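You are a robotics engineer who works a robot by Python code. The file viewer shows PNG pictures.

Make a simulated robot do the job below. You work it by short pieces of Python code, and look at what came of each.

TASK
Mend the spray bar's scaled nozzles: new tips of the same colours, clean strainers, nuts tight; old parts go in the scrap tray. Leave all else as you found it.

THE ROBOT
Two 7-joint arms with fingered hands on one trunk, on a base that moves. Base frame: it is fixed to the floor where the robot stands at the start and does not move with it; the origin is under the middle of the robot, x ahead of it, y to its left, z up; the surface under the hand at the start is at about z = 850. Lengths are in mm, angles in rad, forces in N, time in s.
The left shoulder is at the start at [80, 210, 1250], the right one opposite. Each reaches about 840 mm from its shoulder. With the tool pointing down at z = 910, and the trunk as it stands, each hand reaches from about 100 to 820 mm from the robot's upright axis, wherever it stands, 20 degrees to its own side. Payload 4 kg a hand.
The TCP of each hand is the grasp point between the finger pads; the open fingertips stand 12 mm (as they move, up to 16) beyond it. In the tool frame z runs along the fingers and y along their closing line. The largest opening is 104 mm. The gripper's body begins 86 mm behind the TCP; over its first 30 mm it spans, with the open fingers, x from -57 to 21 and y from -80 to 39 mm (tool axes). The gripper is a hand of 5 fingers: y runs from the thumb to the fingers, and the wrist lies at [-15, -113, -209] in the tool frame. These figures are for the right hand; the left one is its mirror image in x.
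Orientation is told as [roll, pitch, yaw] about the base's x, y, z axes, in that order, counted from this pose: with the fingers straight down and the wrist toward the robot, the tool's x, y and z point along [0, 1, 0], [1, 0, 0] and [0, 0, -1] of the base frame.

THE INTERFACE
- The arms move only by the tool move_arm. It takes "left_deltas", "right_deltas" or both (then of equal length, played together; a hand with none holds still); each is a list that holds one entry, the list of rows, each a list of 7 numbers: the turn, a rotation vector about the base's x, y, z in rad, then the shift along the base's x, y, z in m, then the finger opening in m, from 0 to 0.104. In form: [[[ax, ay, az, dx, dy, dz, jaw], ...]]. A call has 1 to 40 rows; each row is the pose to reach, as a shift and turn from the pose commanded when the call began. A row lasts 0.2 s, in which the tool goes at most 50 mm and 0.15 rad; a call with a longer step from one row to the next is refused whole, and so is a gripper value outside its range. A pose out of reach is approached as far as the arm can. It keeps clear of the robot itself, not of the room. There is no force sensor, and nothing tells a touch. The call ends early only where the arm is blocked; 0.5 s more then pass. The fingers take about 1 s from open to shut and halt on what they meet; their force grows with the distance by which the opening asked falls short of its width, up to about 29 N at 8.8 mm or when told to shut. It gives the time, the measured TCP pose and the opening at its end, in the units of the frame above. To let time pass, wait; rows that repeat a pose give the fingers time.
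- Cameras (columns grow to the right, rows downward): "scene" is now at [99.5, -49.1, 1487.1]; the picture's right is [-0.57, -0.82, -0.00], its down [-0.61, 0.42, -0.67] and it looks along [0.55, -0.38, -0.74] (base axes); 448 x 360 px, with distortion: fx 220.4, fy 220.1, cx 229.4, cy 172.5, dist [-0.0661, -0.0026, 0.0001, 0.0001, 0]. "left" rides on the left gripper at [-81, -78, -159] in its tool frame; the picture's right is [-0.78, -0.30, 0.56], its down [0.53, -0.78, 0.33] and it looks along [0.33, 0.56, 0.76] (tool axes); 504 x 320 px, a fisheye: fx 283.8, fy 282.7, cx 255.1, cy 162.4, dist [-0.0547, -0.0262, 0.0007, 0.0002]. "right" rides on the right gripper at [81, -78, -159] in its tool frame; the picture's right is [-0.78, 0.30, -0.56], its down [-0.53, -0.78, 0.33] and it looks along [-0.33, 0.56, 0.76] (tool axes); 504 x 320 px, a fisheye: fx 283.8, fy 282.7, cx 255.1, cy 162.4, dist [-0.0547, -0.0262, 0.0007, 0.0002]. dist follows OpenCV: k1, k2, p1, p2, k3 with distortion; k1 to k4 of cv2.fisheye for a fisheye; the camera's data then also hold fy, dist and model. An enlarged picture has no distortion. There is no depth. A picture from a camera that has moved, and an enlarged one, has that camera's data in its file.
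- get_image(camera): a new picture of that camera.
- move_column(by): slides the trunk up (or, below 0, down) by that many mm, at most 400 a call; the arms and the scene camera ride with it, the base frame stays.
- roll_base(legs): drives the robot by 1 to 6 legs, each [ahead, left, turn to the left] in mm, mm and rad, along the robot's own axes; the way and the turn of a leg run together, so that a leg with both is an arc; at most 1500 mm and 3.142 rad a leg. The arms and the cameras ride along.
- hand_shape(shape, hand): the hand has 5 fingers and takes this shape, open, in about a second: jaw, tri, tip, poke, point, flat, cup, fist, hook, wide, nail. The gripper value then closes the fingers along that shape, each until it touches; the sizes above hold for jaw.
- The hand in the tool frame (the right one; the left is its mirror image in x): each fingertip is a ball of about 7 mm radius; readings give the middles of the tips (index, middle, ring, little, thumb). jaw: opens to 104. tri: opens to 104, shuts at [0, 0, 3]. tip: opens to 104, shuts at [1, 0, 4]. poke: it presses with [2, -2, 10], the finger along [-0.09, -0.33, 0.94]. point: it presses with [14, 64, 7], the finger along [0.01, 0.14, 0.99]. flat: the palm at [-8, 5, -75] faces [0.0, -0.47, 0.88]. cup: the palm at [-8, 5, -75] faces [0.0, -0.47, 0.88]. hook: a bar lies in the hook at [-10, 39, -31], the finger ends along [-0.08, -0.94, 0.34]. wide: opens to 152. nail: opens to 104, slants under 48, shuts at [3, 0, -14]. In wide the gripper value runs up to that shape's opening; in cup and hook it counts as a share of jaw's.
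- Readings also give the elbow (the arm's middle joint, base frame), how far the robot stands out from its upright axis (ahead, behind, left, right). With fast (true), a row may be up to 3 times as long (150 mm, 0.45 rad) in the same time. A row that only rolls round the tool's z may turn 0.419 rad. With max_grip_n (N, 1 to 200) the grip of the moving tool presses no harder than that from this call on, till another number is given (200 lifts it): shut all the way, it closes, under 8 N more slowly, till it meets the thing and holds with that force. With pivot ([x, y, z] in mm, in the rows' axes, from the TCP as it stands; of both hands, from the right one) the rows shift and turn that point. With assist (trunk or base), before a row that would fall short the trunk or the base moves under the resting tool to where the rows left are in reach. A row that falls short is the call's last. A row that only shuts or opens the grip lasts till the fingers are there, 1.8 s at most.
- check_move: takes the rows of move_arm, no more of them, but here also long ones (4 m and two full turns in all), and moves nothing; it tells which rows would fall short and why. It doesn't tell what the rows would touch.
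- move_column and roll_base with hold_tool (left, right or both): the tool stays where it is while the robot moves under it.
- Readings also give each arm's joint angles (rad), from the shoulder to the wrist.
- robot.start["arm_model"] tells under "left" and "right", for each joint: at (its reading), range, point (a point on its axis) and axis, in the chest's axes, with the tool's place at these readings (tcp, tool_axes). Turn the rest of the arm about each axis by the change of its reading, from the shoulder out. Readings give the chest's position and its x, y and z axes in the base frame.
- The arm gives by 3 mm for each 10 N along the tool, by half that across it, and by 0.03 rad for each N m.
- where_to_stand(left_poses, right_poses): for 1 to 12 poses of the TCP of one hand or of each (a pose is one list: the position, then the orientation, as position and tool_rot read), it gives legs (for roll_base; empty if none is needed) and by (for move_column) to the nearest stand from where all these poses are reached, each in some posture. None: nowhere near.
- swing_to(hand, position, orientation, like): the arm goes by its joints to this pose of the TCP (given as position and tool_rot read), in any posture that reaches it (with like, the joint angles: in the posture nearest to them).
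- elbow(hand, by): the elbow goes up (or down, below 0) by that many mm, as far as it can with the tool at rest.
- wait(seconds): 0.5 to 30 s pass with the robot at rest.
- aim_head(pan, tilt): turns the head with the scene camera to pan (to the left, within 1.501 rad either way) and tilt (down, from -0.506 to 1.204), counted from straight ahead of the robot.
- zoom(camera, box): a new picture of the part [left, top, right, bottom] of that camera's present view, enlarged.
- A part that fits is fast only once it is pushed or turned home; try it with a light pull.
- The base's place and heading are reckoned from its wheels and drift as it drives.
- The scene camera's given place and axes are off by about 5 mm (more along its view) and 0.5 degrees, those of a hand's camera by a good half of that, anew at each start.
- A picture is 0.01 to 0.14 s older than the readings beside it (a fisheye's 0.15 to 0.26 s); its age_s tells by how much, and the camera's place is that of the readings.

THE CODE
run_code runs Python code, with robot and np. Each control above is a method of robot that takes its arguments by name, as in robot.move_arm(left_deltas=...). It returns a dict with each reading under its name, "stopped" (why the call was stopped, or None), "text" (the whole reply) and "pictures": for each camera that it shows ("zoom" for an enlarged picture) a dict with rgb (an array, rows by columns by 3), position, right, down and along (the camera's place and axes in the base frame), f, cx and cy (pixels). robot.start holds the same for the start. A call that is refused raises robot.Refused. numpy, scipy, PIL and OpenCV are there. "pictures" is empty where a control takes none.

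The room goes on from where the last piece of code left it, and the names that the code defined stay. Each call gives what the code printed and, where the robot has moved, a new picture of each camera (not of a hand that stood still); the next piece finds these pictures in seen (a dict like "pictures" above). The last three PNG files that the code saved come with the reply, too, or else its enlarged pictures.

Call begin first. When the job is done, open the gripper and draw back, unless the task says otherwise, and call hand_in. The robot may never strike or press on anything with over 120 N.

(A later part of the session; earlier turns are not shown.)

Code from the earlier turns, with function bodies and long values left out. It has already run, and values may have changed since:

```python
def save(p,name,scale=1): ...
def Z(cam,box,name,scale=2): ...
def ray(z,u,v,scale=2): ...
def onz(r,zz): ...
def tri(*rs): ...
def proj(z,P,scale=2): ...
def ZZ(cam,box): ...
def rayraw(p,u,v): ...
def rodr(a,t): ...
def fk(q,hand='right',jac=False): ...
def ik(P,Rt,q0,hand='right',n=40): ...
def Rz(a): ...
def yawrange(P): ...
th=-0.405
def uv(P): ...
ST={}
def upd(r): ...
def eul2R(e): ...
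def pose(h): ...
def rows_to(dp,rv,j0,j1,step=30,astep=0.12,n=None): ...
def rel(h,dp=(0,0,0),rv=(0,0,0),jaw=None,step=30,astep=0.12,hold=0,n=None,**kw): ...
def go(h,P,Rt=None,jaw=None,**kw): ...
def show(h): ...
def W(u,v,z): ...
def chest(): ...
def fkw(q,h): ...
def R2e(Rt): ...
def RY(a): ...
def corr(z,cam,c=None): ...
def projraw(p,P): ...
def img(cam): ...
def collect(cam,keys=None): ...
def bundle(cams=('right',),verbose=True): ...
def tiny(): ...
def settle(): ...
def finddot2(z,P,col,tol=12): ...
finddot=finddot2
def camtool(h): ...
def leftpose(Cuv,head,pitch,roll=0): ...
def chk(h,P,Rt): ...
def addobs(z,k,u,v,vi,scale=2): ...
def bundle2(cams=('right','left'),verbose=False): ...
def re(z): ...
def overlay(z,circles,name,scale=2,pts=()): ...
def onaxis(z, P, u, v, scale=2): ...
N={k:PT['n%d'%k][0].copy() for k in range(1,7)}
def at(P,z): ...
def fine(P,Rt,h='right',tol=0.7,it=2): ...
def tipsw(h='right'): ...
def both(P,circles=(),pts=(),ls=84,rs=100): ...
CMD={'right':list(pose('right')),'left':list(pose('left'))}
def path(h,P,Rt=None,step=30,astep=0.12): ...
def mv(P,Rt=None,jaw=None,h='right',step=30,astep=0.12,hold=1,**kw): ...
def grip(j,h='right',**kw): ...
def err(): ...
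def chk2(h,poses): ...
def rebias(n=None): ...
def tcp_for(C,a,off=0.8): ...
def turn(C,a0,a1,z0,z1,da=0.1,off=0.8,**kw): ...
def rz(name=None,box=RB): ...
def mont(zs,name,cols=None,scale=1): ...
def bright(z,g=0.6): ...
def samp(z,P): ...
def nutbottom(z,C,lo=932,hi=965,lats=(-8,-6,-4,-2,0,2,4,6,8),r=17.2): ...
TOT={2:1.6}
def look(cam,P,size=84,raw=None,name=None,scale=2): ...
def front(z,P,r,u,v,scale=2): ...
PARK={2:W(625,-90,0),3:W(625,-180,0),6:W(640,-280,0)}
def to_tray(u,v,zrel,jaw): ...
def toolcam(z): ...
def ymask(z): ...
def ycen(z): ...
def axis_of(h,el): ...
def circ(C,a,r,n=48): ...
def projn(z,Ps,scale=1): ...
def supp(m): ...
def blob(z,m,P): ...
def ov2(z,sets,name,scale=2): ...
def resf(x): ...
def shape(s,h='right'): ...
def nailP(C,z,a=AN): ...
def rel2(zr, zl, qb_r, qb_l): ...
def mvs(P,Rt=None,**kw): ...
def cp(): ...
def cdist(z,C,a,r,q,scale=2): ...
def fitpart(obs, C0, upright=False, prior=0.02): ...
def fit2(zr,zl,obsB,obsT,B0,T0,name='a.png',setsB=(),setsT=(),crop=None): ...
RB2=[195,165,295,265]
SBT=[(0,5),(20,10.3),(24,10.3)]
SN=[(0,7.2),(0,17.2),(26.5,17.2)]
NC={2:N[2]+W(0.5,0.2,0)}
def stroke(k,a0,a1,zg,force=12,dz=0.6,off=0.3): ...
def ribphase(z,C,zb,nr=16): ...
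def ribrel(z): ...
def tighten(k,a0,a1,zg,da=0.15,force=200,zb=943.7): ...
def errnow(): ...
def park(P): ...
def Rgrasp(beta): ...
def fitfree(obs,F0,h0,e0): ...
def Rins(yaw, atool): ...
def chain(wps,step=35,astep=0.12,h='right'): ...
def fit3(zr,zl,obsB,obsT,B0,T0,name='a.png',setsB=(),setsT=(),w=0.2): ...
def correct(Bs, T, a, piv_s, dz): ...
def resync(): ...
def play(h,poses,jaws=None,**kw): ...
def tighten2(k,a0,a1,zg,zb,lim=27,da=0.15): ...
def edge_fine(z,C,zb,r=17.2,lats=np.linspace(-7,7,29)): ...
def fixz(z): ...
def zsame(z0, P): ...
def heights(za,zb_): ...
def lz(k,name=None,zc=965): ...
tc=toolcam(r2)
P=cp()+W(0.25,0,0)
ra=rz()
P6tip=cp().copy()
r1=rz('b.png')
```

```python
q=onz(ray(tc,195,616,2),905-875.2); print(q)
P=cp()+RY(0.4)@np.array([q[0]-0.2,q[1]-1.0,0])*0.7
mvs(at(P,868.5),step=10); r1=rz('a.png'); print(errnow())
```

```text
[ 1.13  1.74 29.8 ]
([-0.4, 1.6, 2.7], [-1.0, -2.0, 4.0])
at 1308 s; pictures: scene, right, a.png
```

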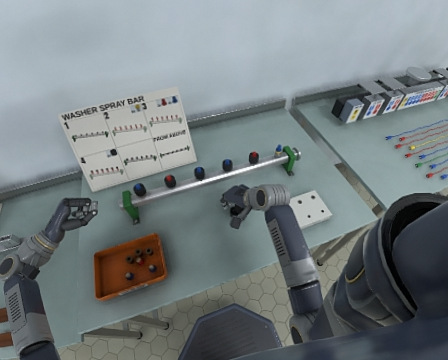

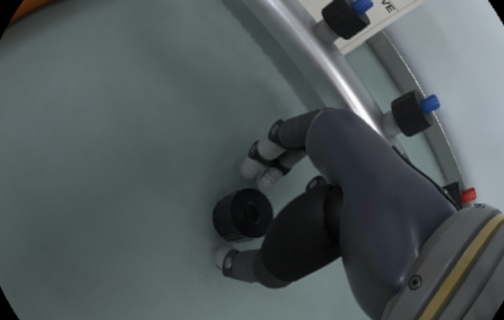

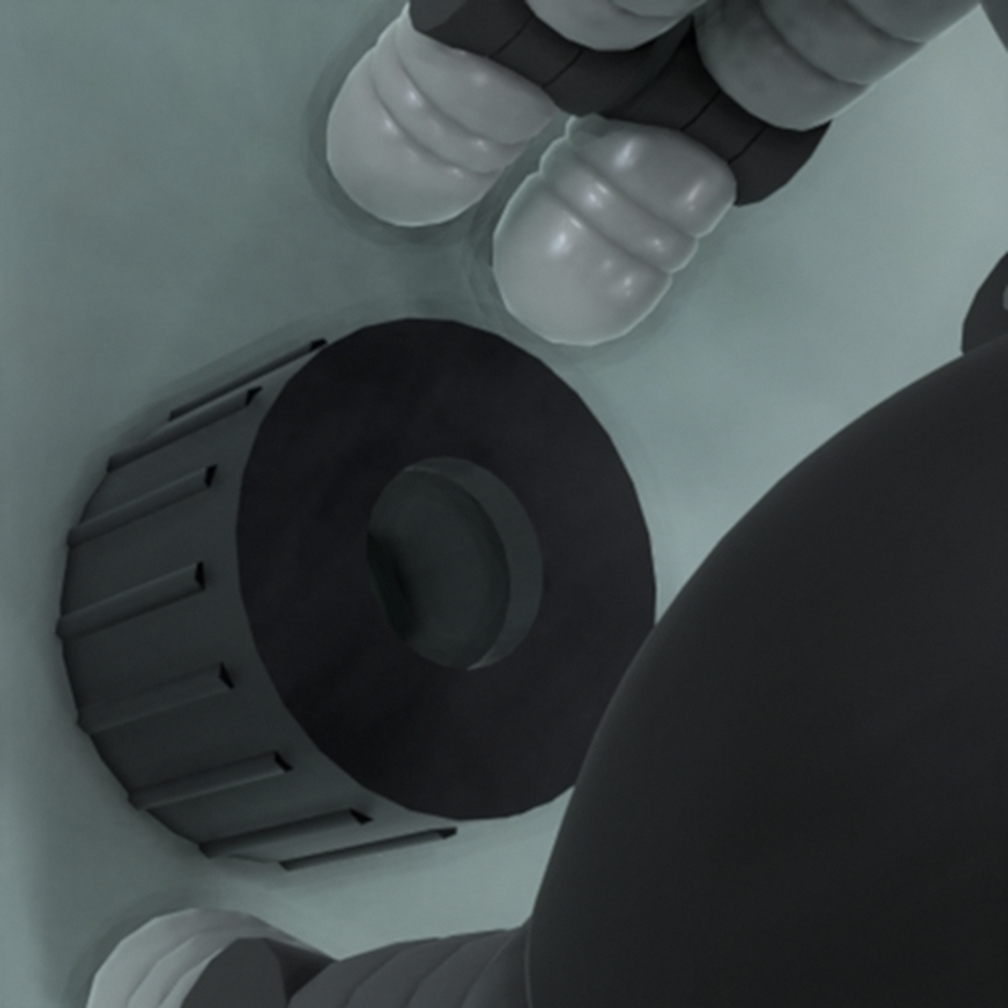

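```python
q=onz(ray(tc,454,562,2),-6.7); print(q)
P=cp()+RY(0.4)@np.array([q[0]-0.2,q[1]-1.0,0])+np.array([0,0,-1.]); mvs(P); r0=rz()
grip(0,max_grip_n=5); settle(); ra=rz(); print(ST['right_opening'])
mvs(at(P,882),step=5); rb_=rz(); print(ST['right_opening'],ST['right_fingertips'])
mont([bright(ra),bright(rb_)],'a.png')
```

```text
[-0.12 -0.29 -6.7 ]
26.2
26.6 [[8.2, 19.9, 3.5], [-7.9, 19.6, 3.7], [-25.2, -5.4, -62.4], [-35.9, -6.6, -69.5], [-0.1, -24.1, 3.6]]
at 1314 s; pictures: scene, right, a.png
```

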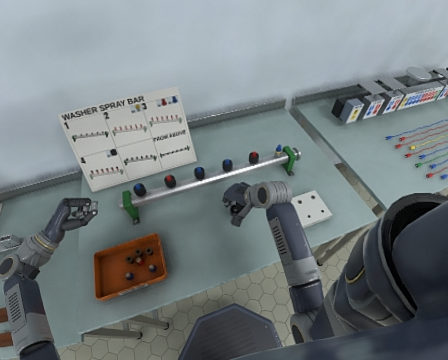

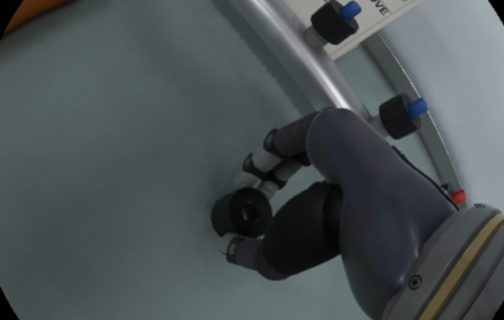

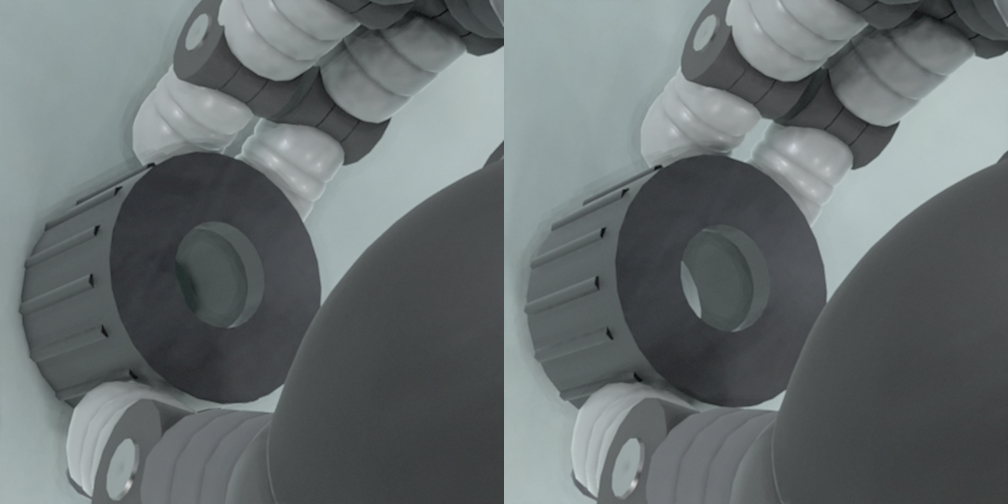

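```python
mv(at(P,1035),step=20); mv(at(P6tip,1035),step=25); mvs(at(P6tip,1014),step=8)
r1=rz('a.png',RB2); z1=lz(6,'b.png',zc=985); s1=look('scene',at(N[6],990),40,name='c.png'); print(ST['right_opening'],errnow(),ST['right_elbow'])
```

```text
26.1 ([0.2, -0.1, -0.4], [-1.0, -2.0, 4.0]) [183.6, -562.5, 1099.5]
at 1321 s; pictures: scene, right, a.png, b.png, c.png
```

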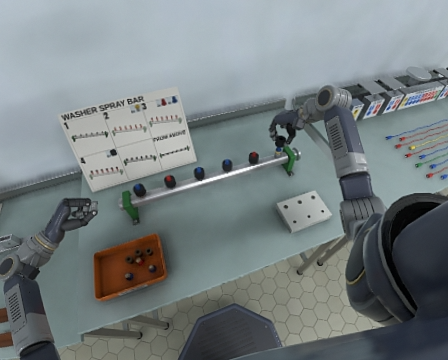

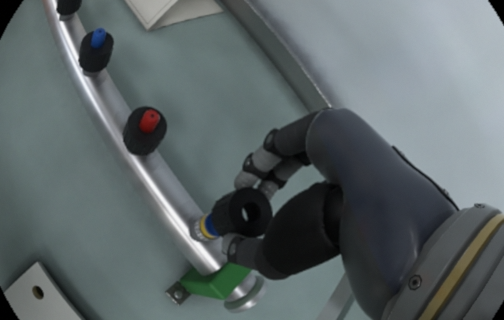

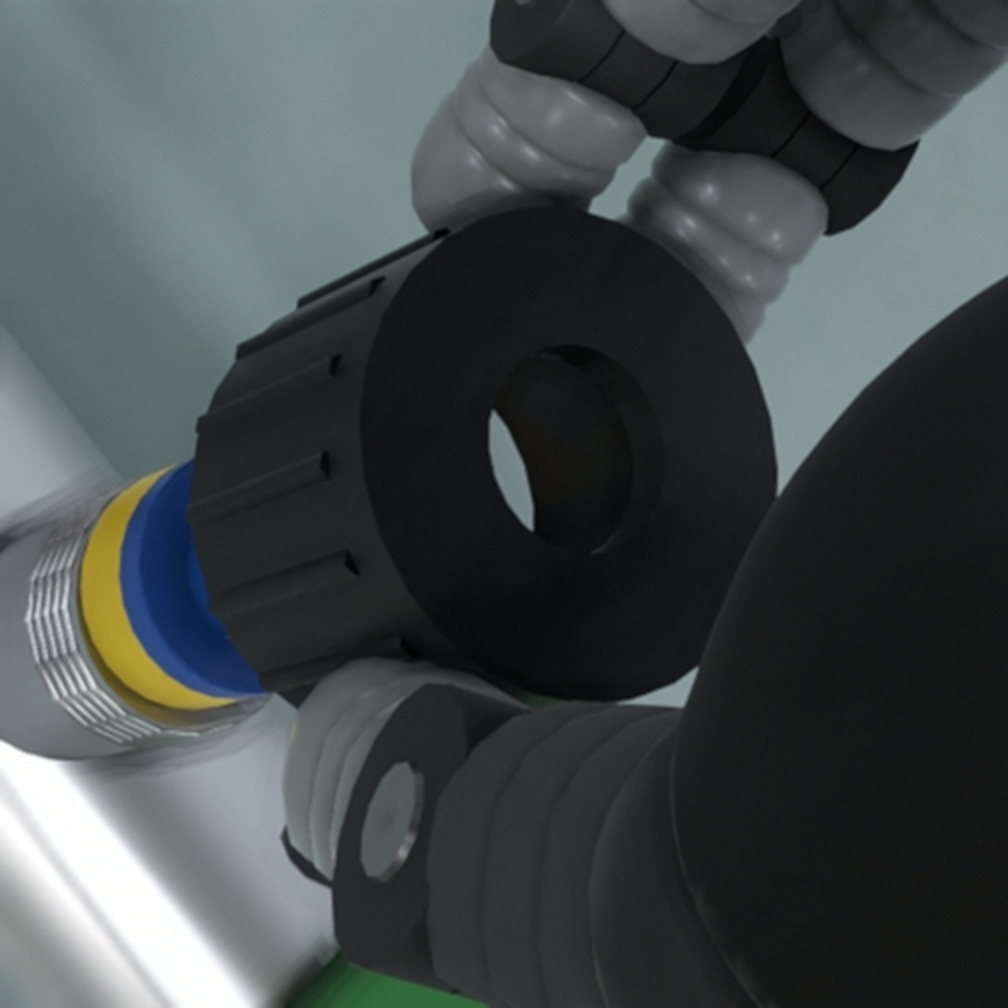

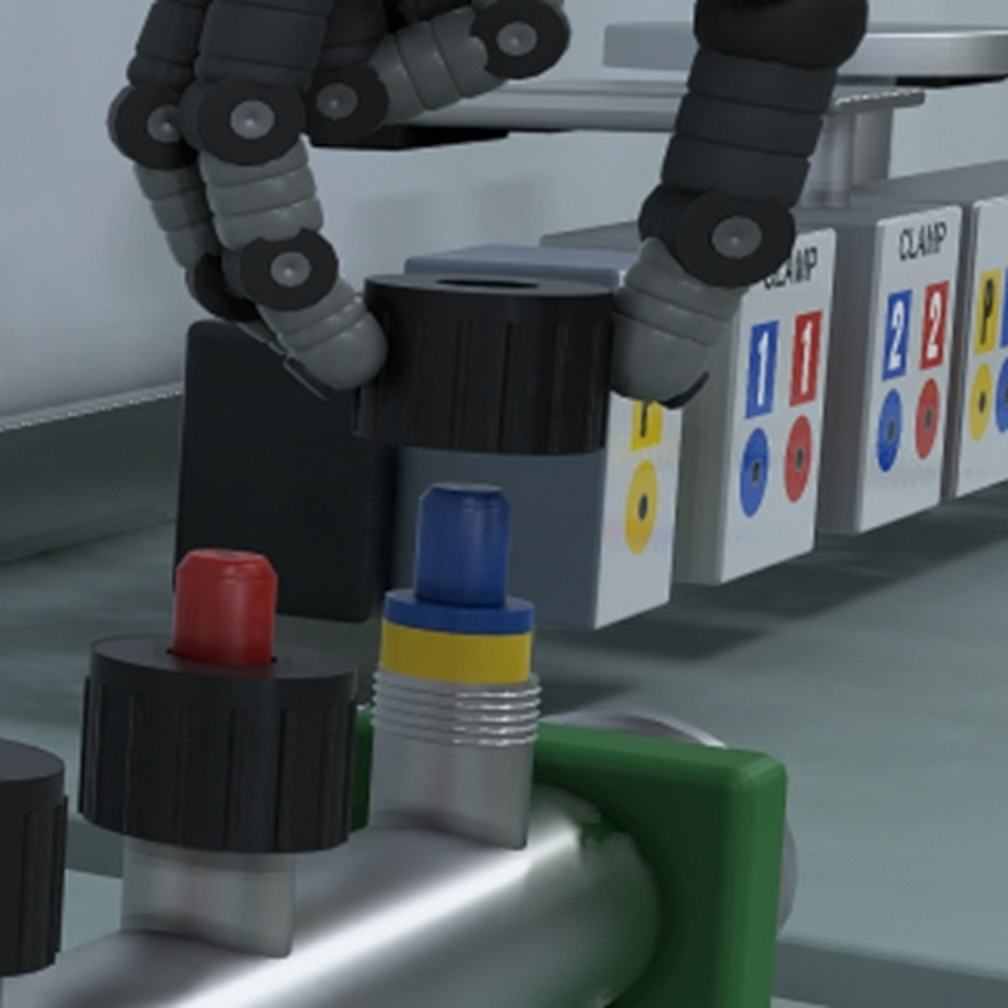

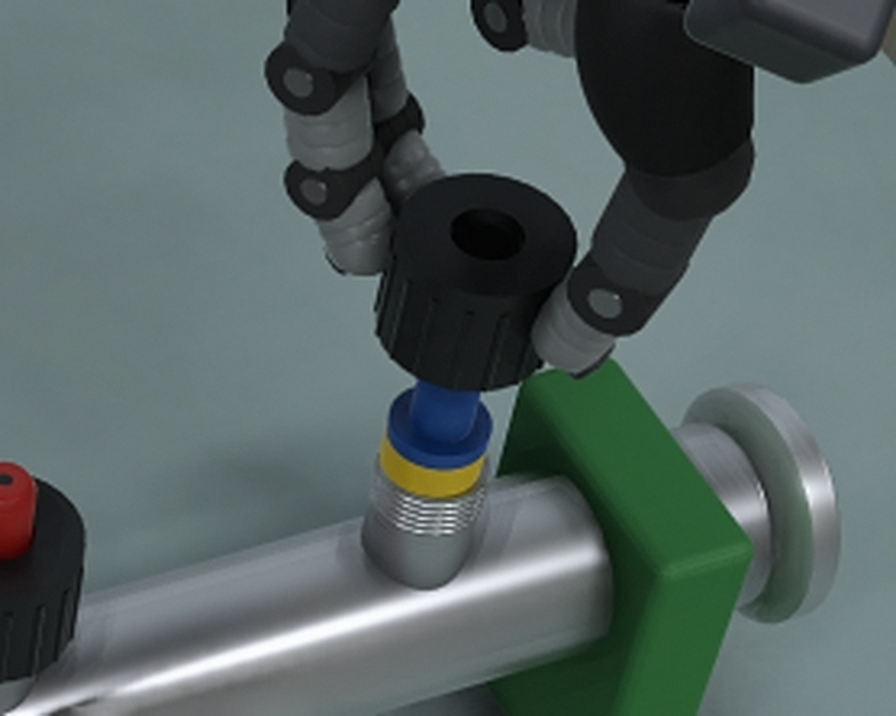

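```python
obsLB=[('l',0,0,(465,487)),('l',20,10.3,(385,595)),('l',20,10.3,(534,607))]
obsLT=[('l',0,0,(488,284)),('l',0,17.2,(366,279)),('l',26.5,17.2,(358,432)),('l',26.5,17.2,(603,448)),('l',26.5,17.2,(500,452))]
Bs,T,a=fit2(r1,z1,[('r',20,10.3,(135,590)),('r',24,10.3,(120,570)),('r',24,10.3,(225,697)),('r',32,10.3,(80,585)),('r',32,10.3,(200,708)),('r',24,10.3,(168,470))]+obsLB,
   [('r',0,17.2,(360,440)),('r',0,17.2,(555,208)),('r',0,17.2,(777,470)),('r',0,17.2,(595,699)),('r',0,7.2,(489,440)),('r',0,7.2,(570,345)),('r',0,7.2,(663,460)),('r',26.5,17.2,(191,490)),('r',26.5,17.2,(235,648))]+obsLT,at(N[6],988),at(N[6],1022),'a.png',SBT,SN)
Bs2,T2,a2=fit3(s1,z1,[('r',20,0,(440,420)),('r',24,10.3,(436,468)),('r',20,10.3,(389,415)),('r',20,10.3,(492,425))]+obsLB,[('r',0,0,(488,234)),('r',0,17.2,(577,240)),('r',0,17.2,(490,174)),('r',26.5,17.2,(470,391)),('r',26.5,17.2,(377,325))]+obsLT,at(N[6],988),at(N[6],1022),'b.png',SBT,SN)
print(uv(T+a*26.5-Bs),uv(T2+a2*26.5-Bs2))
```

```text
B [ 759.95 -451.63  987.87] T-B [-1.3   1.57 34.36] tilt deg [-0.02 -1.52] camoff [ 0.64 -0.92  0.19] res [ 4. -3. -0. -2.  2.  2.  2. -2.  2.  3.  1.  0.  1. -0.  1. -0. -0. -0. -1. -0. -3.  1. -1.  1. -3.]
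B [ 760.29 -452.38  987.85] T-B [-1.38  1.03 34.04] tilt deg [-0.62  0.78] camoff [-4.94  6.91  2.14] res [ 1.  0. -1.  1.  1.  1. -3.  1.  3.  0. -2.  0.  0. -0. -1.  0. -1.  1.  1.  0. -1.]
[-1.31  0.87  7.87] [-1.67  1.39  7.54]
at 1321 s; pictures: a.png, b.png
```

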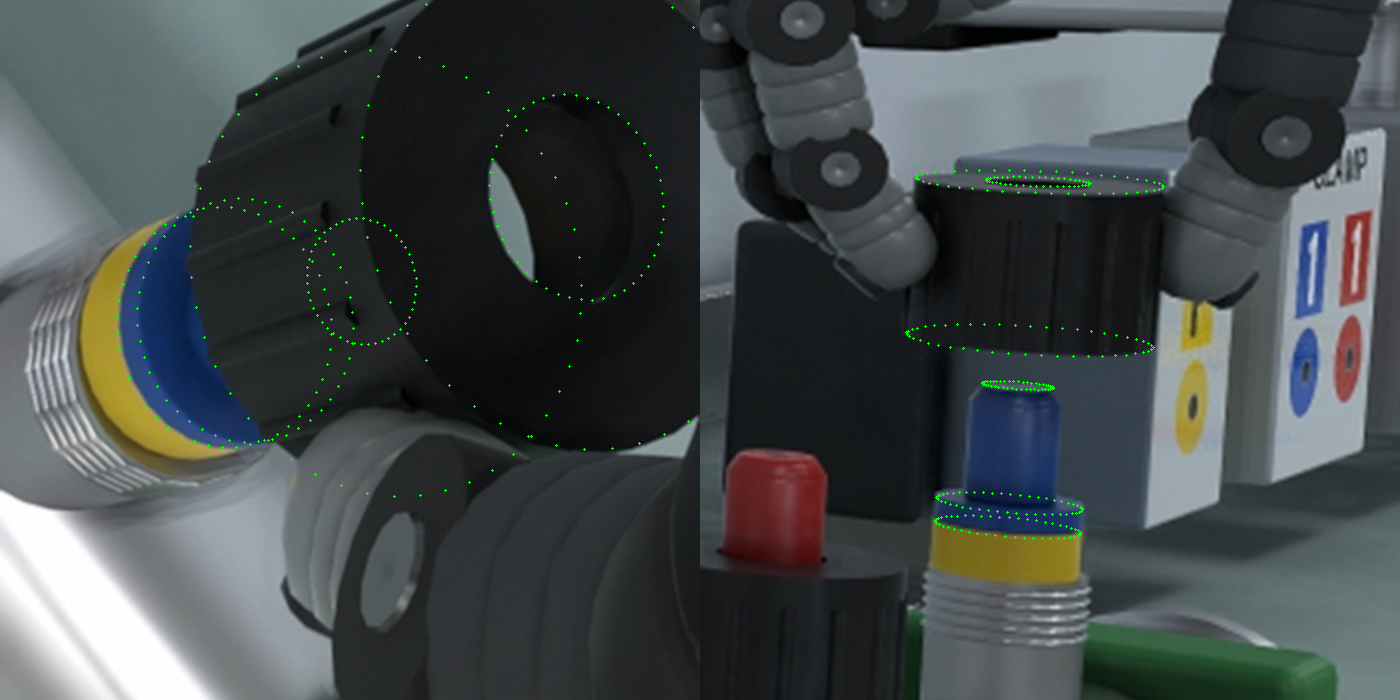

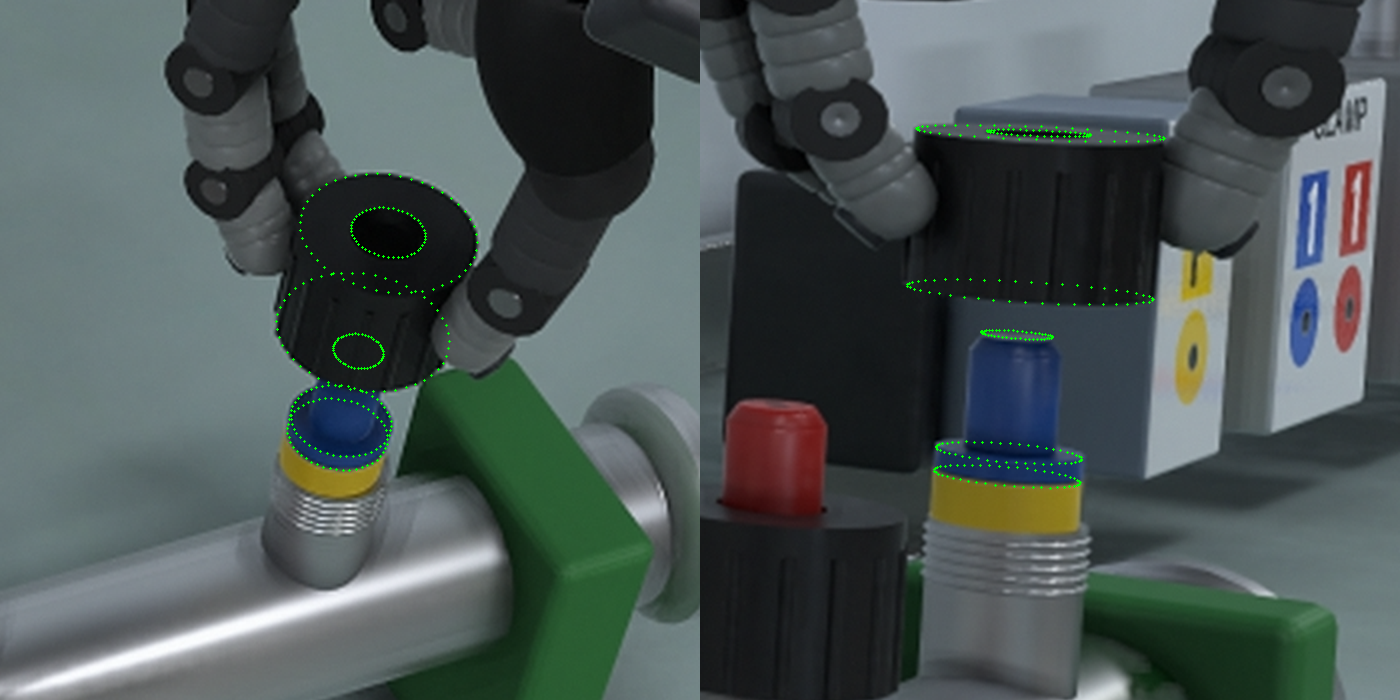

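```python
P=cp()+W(1.45,-1.2,0); mvs(at(P,1010),step=3)
ims=[]
for zz in (992,983,976):
    mvs(at(P,zz),step=3); r=rz(); l=lz(6,zc=975); ims+= [bright(r),l['rgb']]; print(zz,ST['right_opening'],errnow())
mont(ims[:2],'a.png'); mont(ims[2:4],'b.png'); mont(ims[4:],'c.png')
```

```text
992 27.1 ([-0.5, 1.3, 0.0], [-1.0, -2.0, 4.0])
983 27.0 ([0.2, 0.5, 1.0], [-1.0, -2.0, 4.0])
976 27.0 ([-0.4, 1.6, -0.1], [-1.0, -2.0, 4.0])
at 1327 s; pictures: scene, right, a.png, b.png, c.png
```

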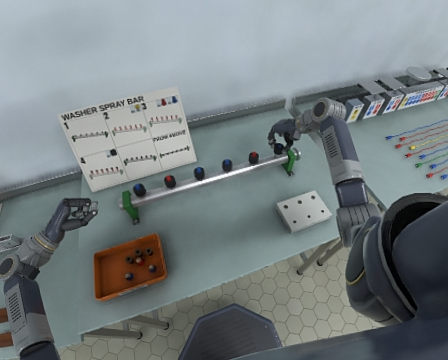

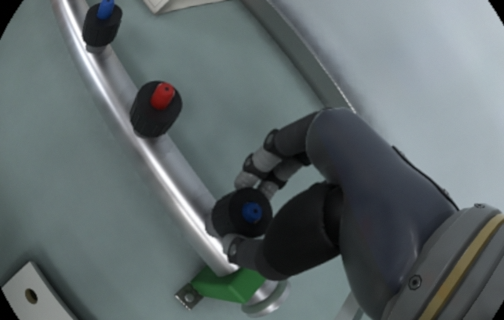

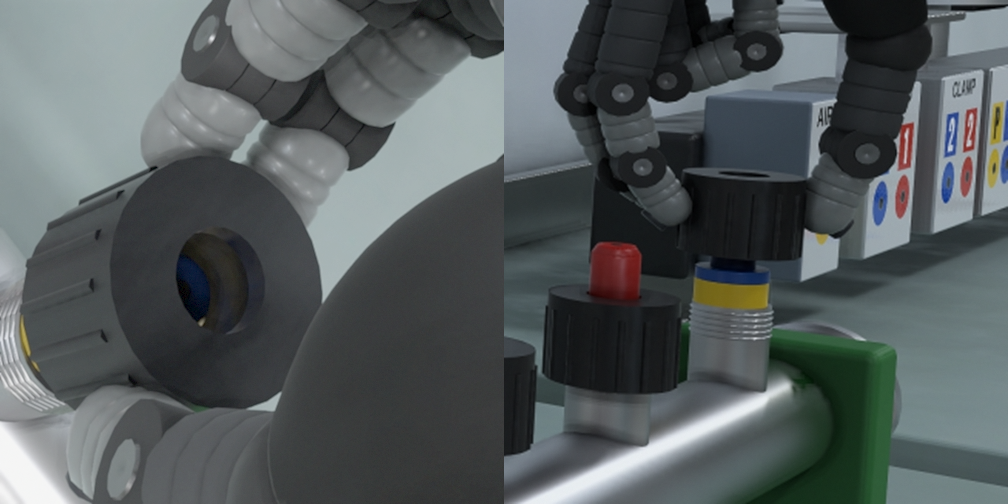

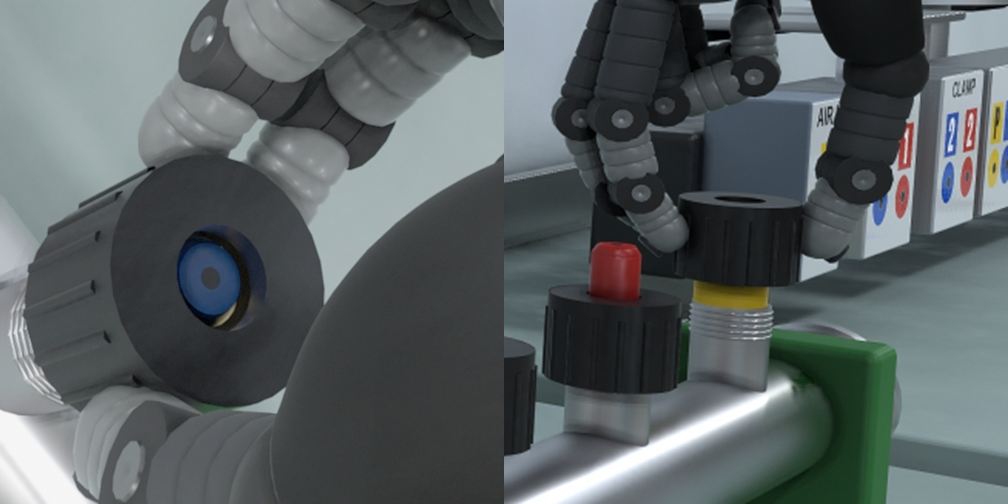

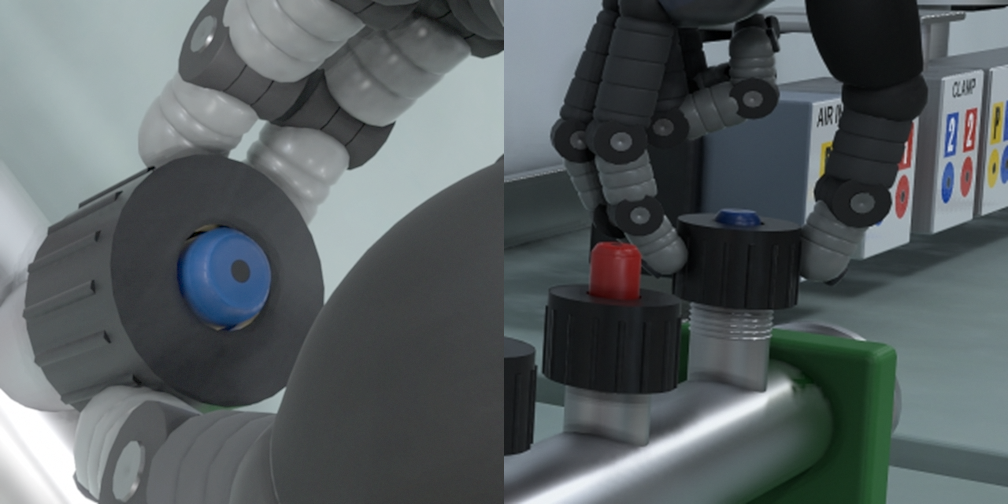

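```python
L6=np.linspace(-5,7,25)
def nb6(z0):
    l=lz(6); return l,edge_fine(l,N[6],z0,lats=L6)
for zz,z0 in ((972,953.6),(970.3,952),(969.3,951.8)):
    mvs(at(P,zz),step=2); l,h=nb6(z0); r=rz(); print(zz,h,ST['right_opening'],errnow(),finddot(r,at(N[6],987),'b'))
mont([bright(r),l['rgb']],'a.png')
```

```text
972 952.9491691887366 24.8 ([-0.0, -1.3, 0.8], [-1.0, -2.0, 4.0]) (array([255.4 , 259.09]), np.float64(6.787362728638216))
970.3 951.2154281973826 25.0 ([0.0, -0.8, 0.6], [-1.0, -2.0, 4.0]) (array([260.43, 258.34]), np.float64(6.722528943490287))
969.3 951.3912270784365 25.0 ([-0.1, -0.9, 1.6], [-1.0, -3.0, 4.0]) (array([261.15, 257.55]), np.float64(6.827722158182898))
at 1330 s; pictures: scene, right, a.png
```

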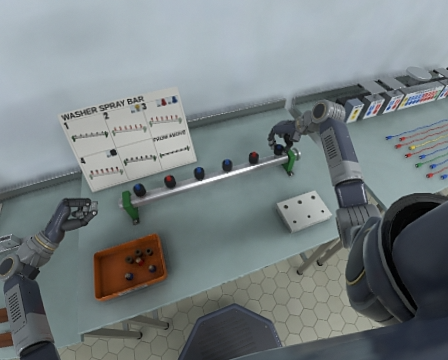

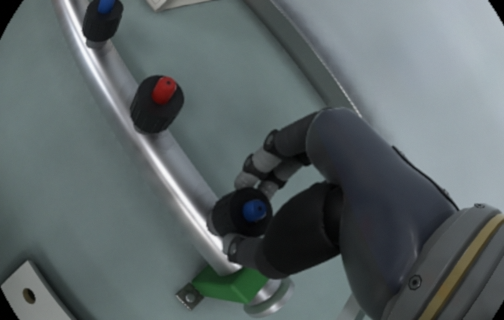

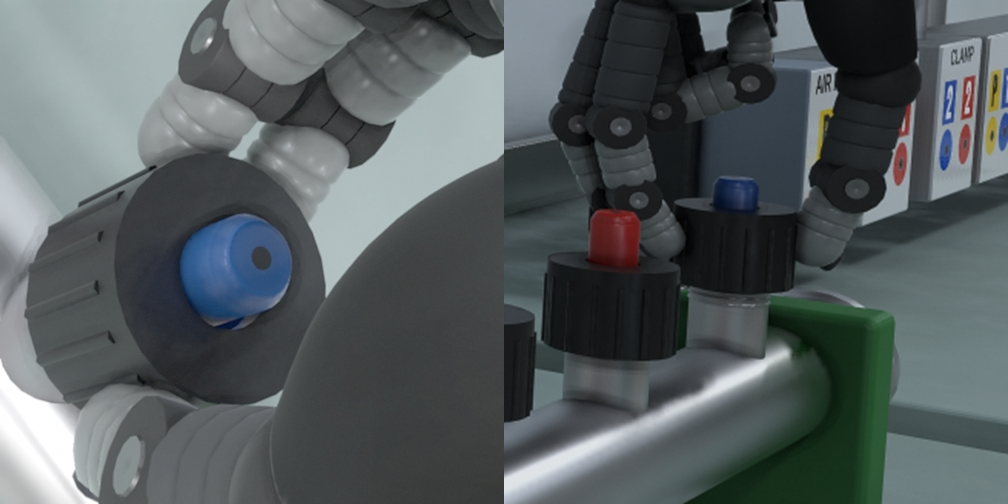

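```python
NC6old=NC[6].copy(); NC[6]=at(cp()+RY(0.4)@np.array([0,0.3,0]),NC[6][2]); print(uv(NC[6]),uv(NC6old))
turn(NC[6],0.4,-0.3,969.3,968.5,da=0.08,off=0.3); TOT[6]=-0.7; settle(); l,h=nb6(951.3); print(h,errnow(),ST['right_opening'])
o=stroke(6,1.0,-0.8,968.0,force=12,dz=-0.6); l,h=nb6(950.8); print(o,h,errnow(),TOT[6]); r=rz()
mont([bright(r),l['rgb']],'a.png')
```

```text
[ 760.36 -450.83  986.77] [ 759.03 -451.61  986.77]
951.5603354692446 ([0.5, -1.0, 0.9], [1.0, -8.0, 1.0]) 27.2
25.8 950.8900435686098 ([-0.4, 0.4, 0.2], [-8.0, -5.0, -3.0]) -2.5
at 1343 s; pictures: scene, right, a.png
```

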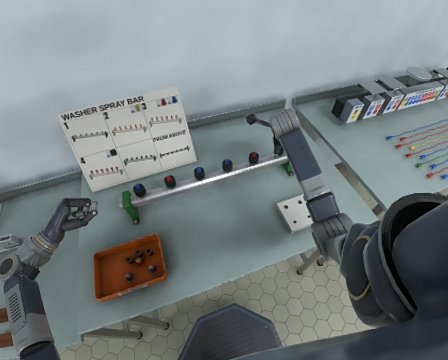

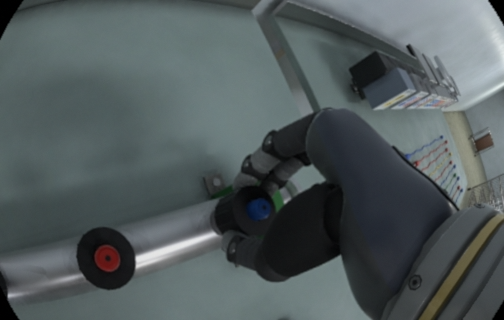

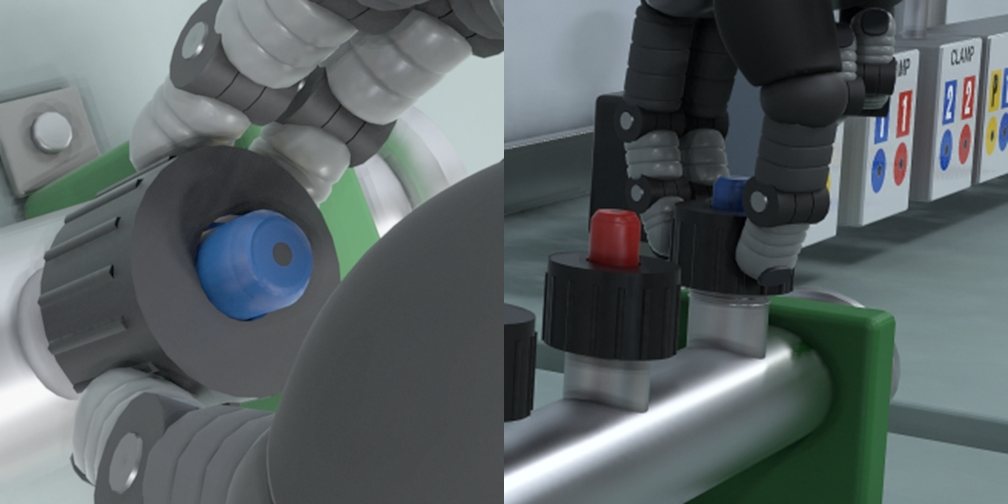

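```python
P=cp().copy(); mvs(P+np.array([0,0,2.5])); l,h=nb6(950.8); print('pull',h,errnow(),ST['right_opening'])
mvs(P); grip(48); settle(); l,h=nb6(950.8); print('free',h)
est=[]
for a_ in (-0.8,0.1,1.0):
    ac=R2e(CMD['right'][1])[2]-th
    if abs(ac-a_)>0.01: turn(NC[6],ac,a_,967.4,967.4,da=0.15,off=0.3)
    settle(); r=rz(); d=finddot(r,at(N[6],987),'b'); q=onz(ray(tc,*d[0],1),-(987.0-967.4)); C=cp()+RY(a_)@q; est.append(np.r_[a_,q[:2]]); print(a_,d,q,uv(C))
```

```text
pull 950.9188951969134 ([-0.4, 0.4, -2.0], [-6.0, -3.0, -3.0]) 26.5
free 950.9807914018618
-0.8 (array([286.7 , 250.47]), np.float64(6.306617644981973)) [ -0.3    1.63 -19.6 ] [ 761.08 -451.99  987.  ]
0.1 (array([278.27, 251.53]), np.float64(6.224957038436606)) [  0.86   0.83 -19.6 ] [ 760.8  -449.92  987.  ]
1.0 (array([268.7 , 253.74]), np.float64(6.0667500279132085)) [  2.11  -0.19 -19.6 ] [ 758.32 -450.1   987.  ]
at 1352 s; pictures: scene, right, 1776_zoom.png, 1779_zoom.png, 1782_zoom.png
```

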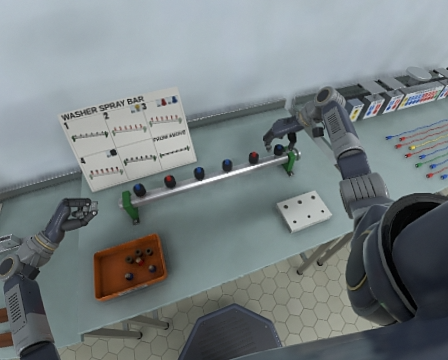

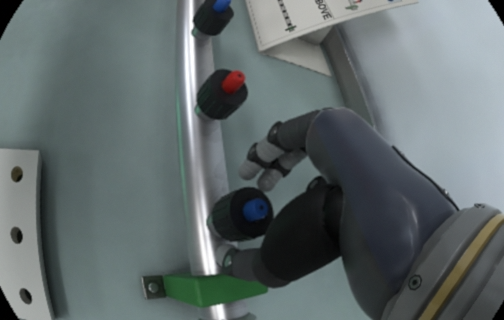

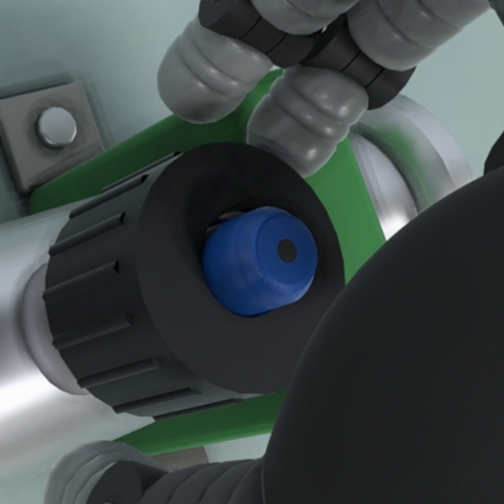

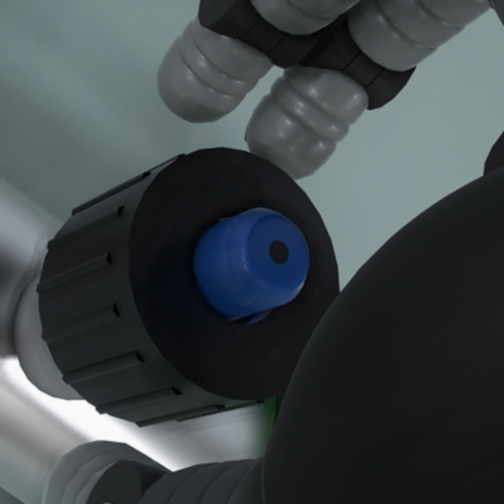

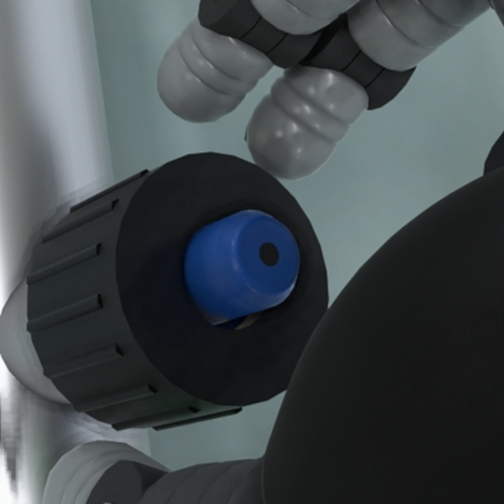

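```python
A=[];b=[]
for a_,qx,qy in est:
    M=RY(a_).T[:2,:2]; A+= [np.r_[M[0],1,0],np.r_[M[1],0,1]]; b+=[qx,qy]
x,res,*_=np.linalg.lstsq(np.array(A),np.array(b),rcond=None); print(uv(np.r_[x[:2],0]),x[2:],res)
NC[6]=NC[6]+np.r_[x[:2],0]*0.8; print(uv(NC[6]))
zg=967.0
for i in range(4):
    o=stroke(6,1.0,-0.8,zg,force=12,dz=-0.6); zg-=0.6; l,h=nb6(951.8+TOT[6]/np.pi); print(round(TOT[6],1),o,round(h,2),errnow())
r=rz(); mont([bright(r),l['rgb']],'a.png')
```

```text
[-1.29 -1.22  0.  ] [1.7  1.81] [0.39]
[ 759.33 -451.8   986.77]
Traceback (most recent call last):
  File "code141", line 8, in <module>
    o=stroke(6,1.0,-0.8,zg,force=12,dz=-0.6); zg-=0.6; l,h=nb6(951.8+TOT[6]/np.pi); print(round(TOT[6],1),o,round(h,2),errnow())
  File "code67", line 6, in stroke
    turn(NC[k],ac,a0,CMD['right'][0][2],zg,da=0.15,off=off)
    ~~~~^^^^^^^^^^^^^^^^^^^^^^^^^^^^^^^^^^^^^^^^^^^^^^^^^^^
  File "code22", line 5, in turn
    return play('right',ps+[ps[-1]],**kw)
                            ~~^^^^
IndexError: list index out of range
at 1353 s; pictures: scene
```

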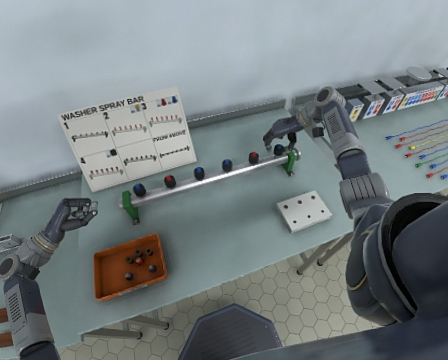

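```python
def turn(C,a0,a1,z0,z1,da=0.1,off=0.8,**kw):
    n=max(1,int(np.ceil(abs(a1-a0)/da-1e-6)))
    ps=[(tcp_for(at(C,z0+(z1-z0)*i/n),a0+(a1-a0)*i/n,off),RY(a0+(a1-a0)*i/n)) for i in range(1,n+1)]
    return play('right',ps+[ps[-1]],**kw)
zg=967.0
for i in range(4):
    o=stroke(6,1.0,-0.8,zg,force=12,dz=-0.6); zg-=0.6; l,h=nb6(951.8+TOT[6]/np.pi); print(round(TOT[6],1),o,round(h,2),errnow())
r=rz(); mont([bright(r),l['rgb']],'a.png')
```

```text
-4.3 27.5 950.0 ([-0.3, -0.7, 0.3], [-2.0, -8.0, -2.0])
-6.1 30.1 949.1 ([-0.9, 0.4, 0.9], [-1.0, -6.0, 5.0])
-7.9 28.3 949.65 ([-0.1, 0.6, 1.4], [-6.0, -7.0, 1.0])
-9.7 29.0 948.43 ([0.0, 1.3, 0.1], [-3.0, 0.0, 3.0])
at 1390 s; pictures: scene, right, a.png
```

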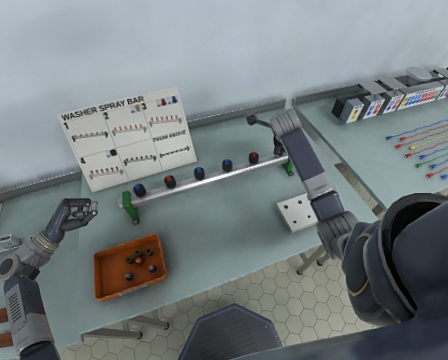

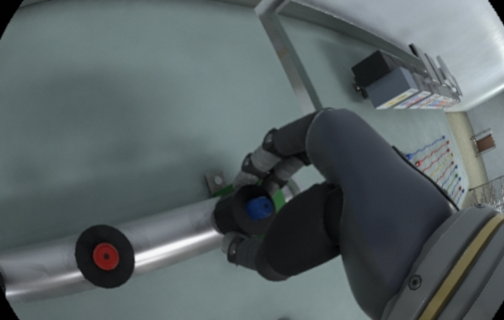

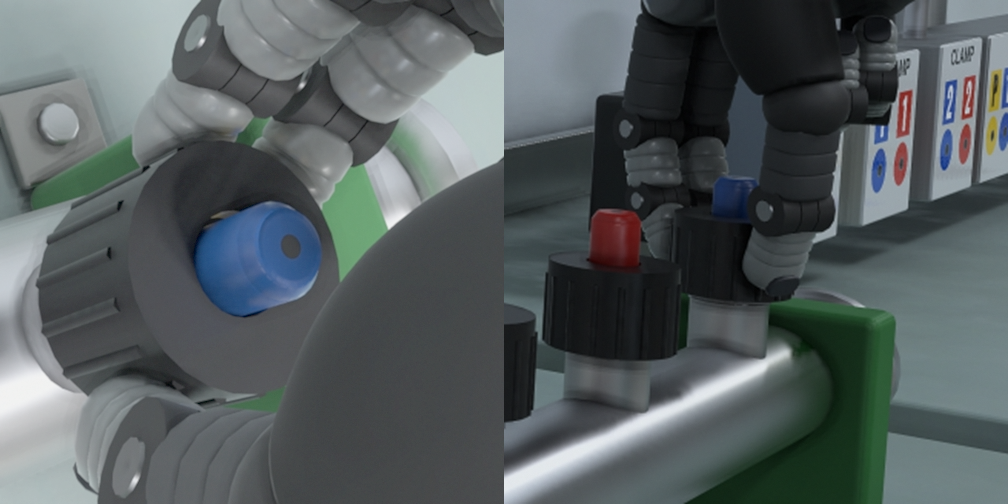

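```python
zg+=0.8
for i in range(4):
    o=stroke(6,1.0,-0.8,zg,force=12,dz=-0.6); zg-=0.6; l,h=nb6(951.8+TOT[6]/np.pi); print(round(TOT[6],1),o,round(h,2),errnow(),zg)
r=rz(); mont([bright(r),l['rgb']],'a.png')
```

```text
-11.5 28.3 947.67 ([0.3, 0.5, -0.8], [-1.0, -5.0, 8.0]) 964.7999999999998
-13.3 28.3 947.48 ([-0.1, 0.5, 1.1], [-1.0, -8.0, 0.0]) 964.1999999999998
-15.1 27.7 947.0 ([-0.1, -0.1, 0.0], [-6.0, -2.0, 4.0]) 963.5999999999998
-16.9 28.4 946.26 ([-0.3, 0.5, -0.2], [1.0, -1.0, 4.0]) 962.9999999999998
at 1431 s; pictures: scene, a.png
```

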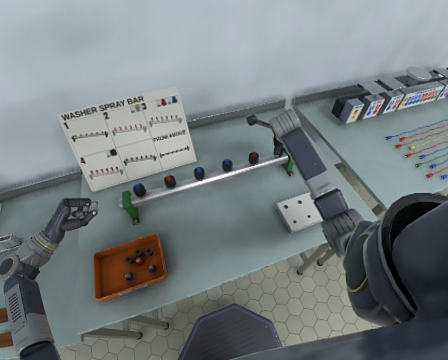

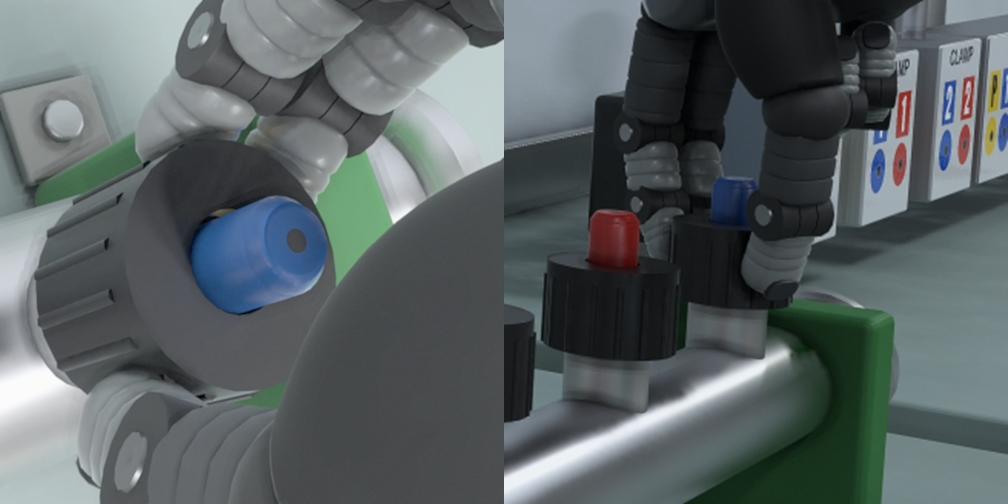

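```python
ok,zs=tighten2(6,1.0,-0.35,963.2,945.8); print(ok)
l,h=nb6(945.9); print(h); mont([zs[0],zs[-1]],'a.png')
```

```text
1.0 left (-0.195, 0.84) step None hand (0.083, 0.8) thumb -0.4 ([-0.2, 1.0, 0.8], [5.0, 2.0, 0.0])
0.85 left (0.041, 0.47) step -0.157 hand (0.02, 0.66) thumb -0.4 ([-0.3, 1.2, 1.0], [4.0, -3.0, 8.0])
0.7 left (-0.151, 0.84) step -0.192 hand (0.054, 0.41) thumb -0.4 ([0.0, 1.0, 0.9], [6.0, -1.0, 7.0])
0.55 left (0.122, 0.4) step -0.12 hand (0.113, 0.14) thumb 0.4 ([-0.1, 0.7, 0.7], [6.0, 0.0, 1.0])
0.4 left (-0.124, 0.17) step 0.147 hand (0.189, 0.15) thumb -0.8 ([-0.4, 0.9, 0.8], [5.0, -6.0, 3.0])
0.25 left (0.193, 0.54) step -0.076 hand (0.087, 0.44) thumb -1.2 ([0.4, 0.9, 0.9], [1.0, -4.0, 8.0])
0.1 left (0.156, 0.23) step -0.037 hand (0.112, 0.57) thumb 0.1 ([1.0, -0.9, 0.5], [-3.0, -4.0, 7.0])
-0.05 left (-0.15, 0.38) step 0.087 hand (0.045, 0.62) thumb -1.7 ([-0.4, -0.2, 0.2], [-0.0, -4.0, 8.0])
-0.2 left (0.164, 0.57) step -0.079 hand (0.045, 0.72) thumb -1.7 ([-0.3, -0.2, 0.2], [2.0, -5.0, 2.0])
-0.35 left (0.164, 0.21) step 0.0 hand (0.093, 0.78) thumb -1.3 ([-0.5, 0.3, 0.1], [-1.0, -7.0, -1.0])
False
946.0076779603945
at 1450 s; pictures: scene, right, a.png
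```

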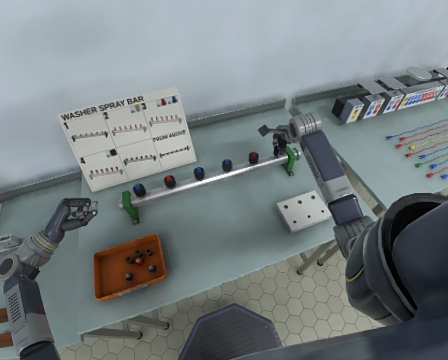

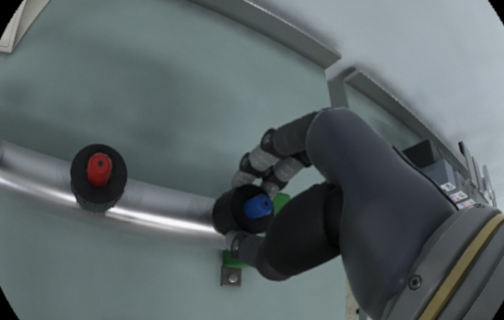

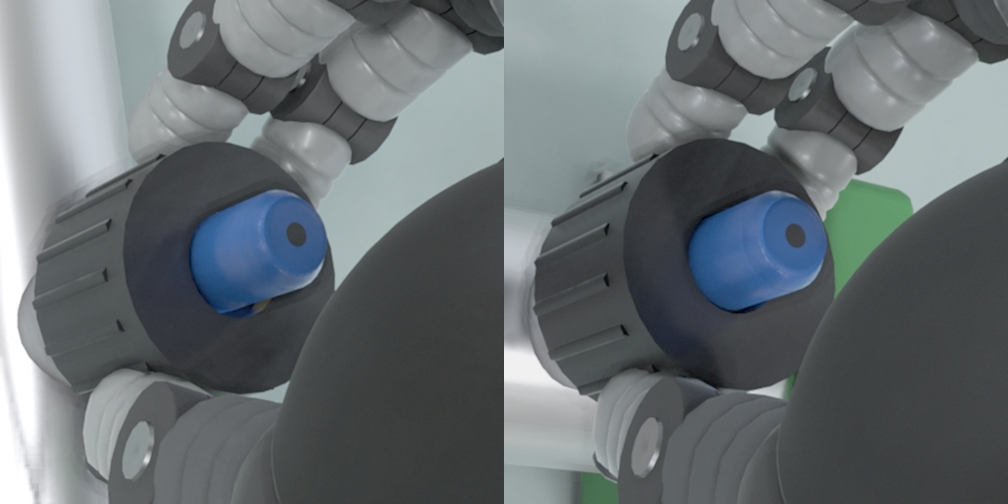

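```python
TOT[6]-=1.35
ok,zs=tighten2(6,1.0,-0.35,963.0,945.8); print(ok)
l,h=nb6(945.8); print(h); mont([zs[0],zs[-1]],'a.png')
```

```text
1.0 left (0.122, 0.26) step None hand (0.096, 0.63) thumb 0.2 ([-0.9, -0.5, 0.5], [4.0, 3.0, 1.0])
0.85 left (0.082, 0.22) step -0.04 hand (-0.116, 0.71) thumb -2.2 ([-1.5, 1.0, 0.4], [5.0, 1.0, 8.0])
0.7 left (-0.115, 0.56) step 0.196 hand (-0.119, 0.86) thumb -1.4 ([-1.1, 1.0, 0.3], [8.0, -4.0, 9.0])
0.55 left (0.163, 0.53) step -0.115 hand (-0.116, 0.72) thumb -0.5 ([0.1, 0.1, -0.4], [4.0, -0.0, 7.0])
0.4 left (0.126, 0.21) step -0.037 hand (-0.129, 0.84) thumb 0.1 ([0.4, 0.1, -0.3], [5.0, -6.0, 11.0])
0.25 left (-0.079, 0.53) step 0.188 hand (-0.141, 1.41) thumb 1.0 ([1.2, 1.8, 1.0], [2.0, -0.0, 9.0])
0.1 left (-0.166, 0.65) step -0.087 hand (-0.166, 1.34) thumb 1.0 ([1.5, 2.1, 0.9], [6.0, -5.0, 10.0])
-0.05 left (0.173, 0.7) step -0.054 hand (0.149, 0.7) thumb 0.0 ([1.9, 2.2, -0.1], [5.0, -5.0, 12.0])
-0.2 left (-0.036, 0.33) step 0.184 hand (0.164, 0.43) thumb 0.8 ([2.2, 2.4, -0.2], [2.0, -7.0, 23.0])
-0.35 left (-0.141, 0.55) step -0.105 hand (-0.023, 0.92) thumb 1.7 ([2.5, 2.7, 0.9], [-6.0, -12.0, 25.0])
False
945.9105587720858
at 1468 s; pictures: scene, a.png
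```

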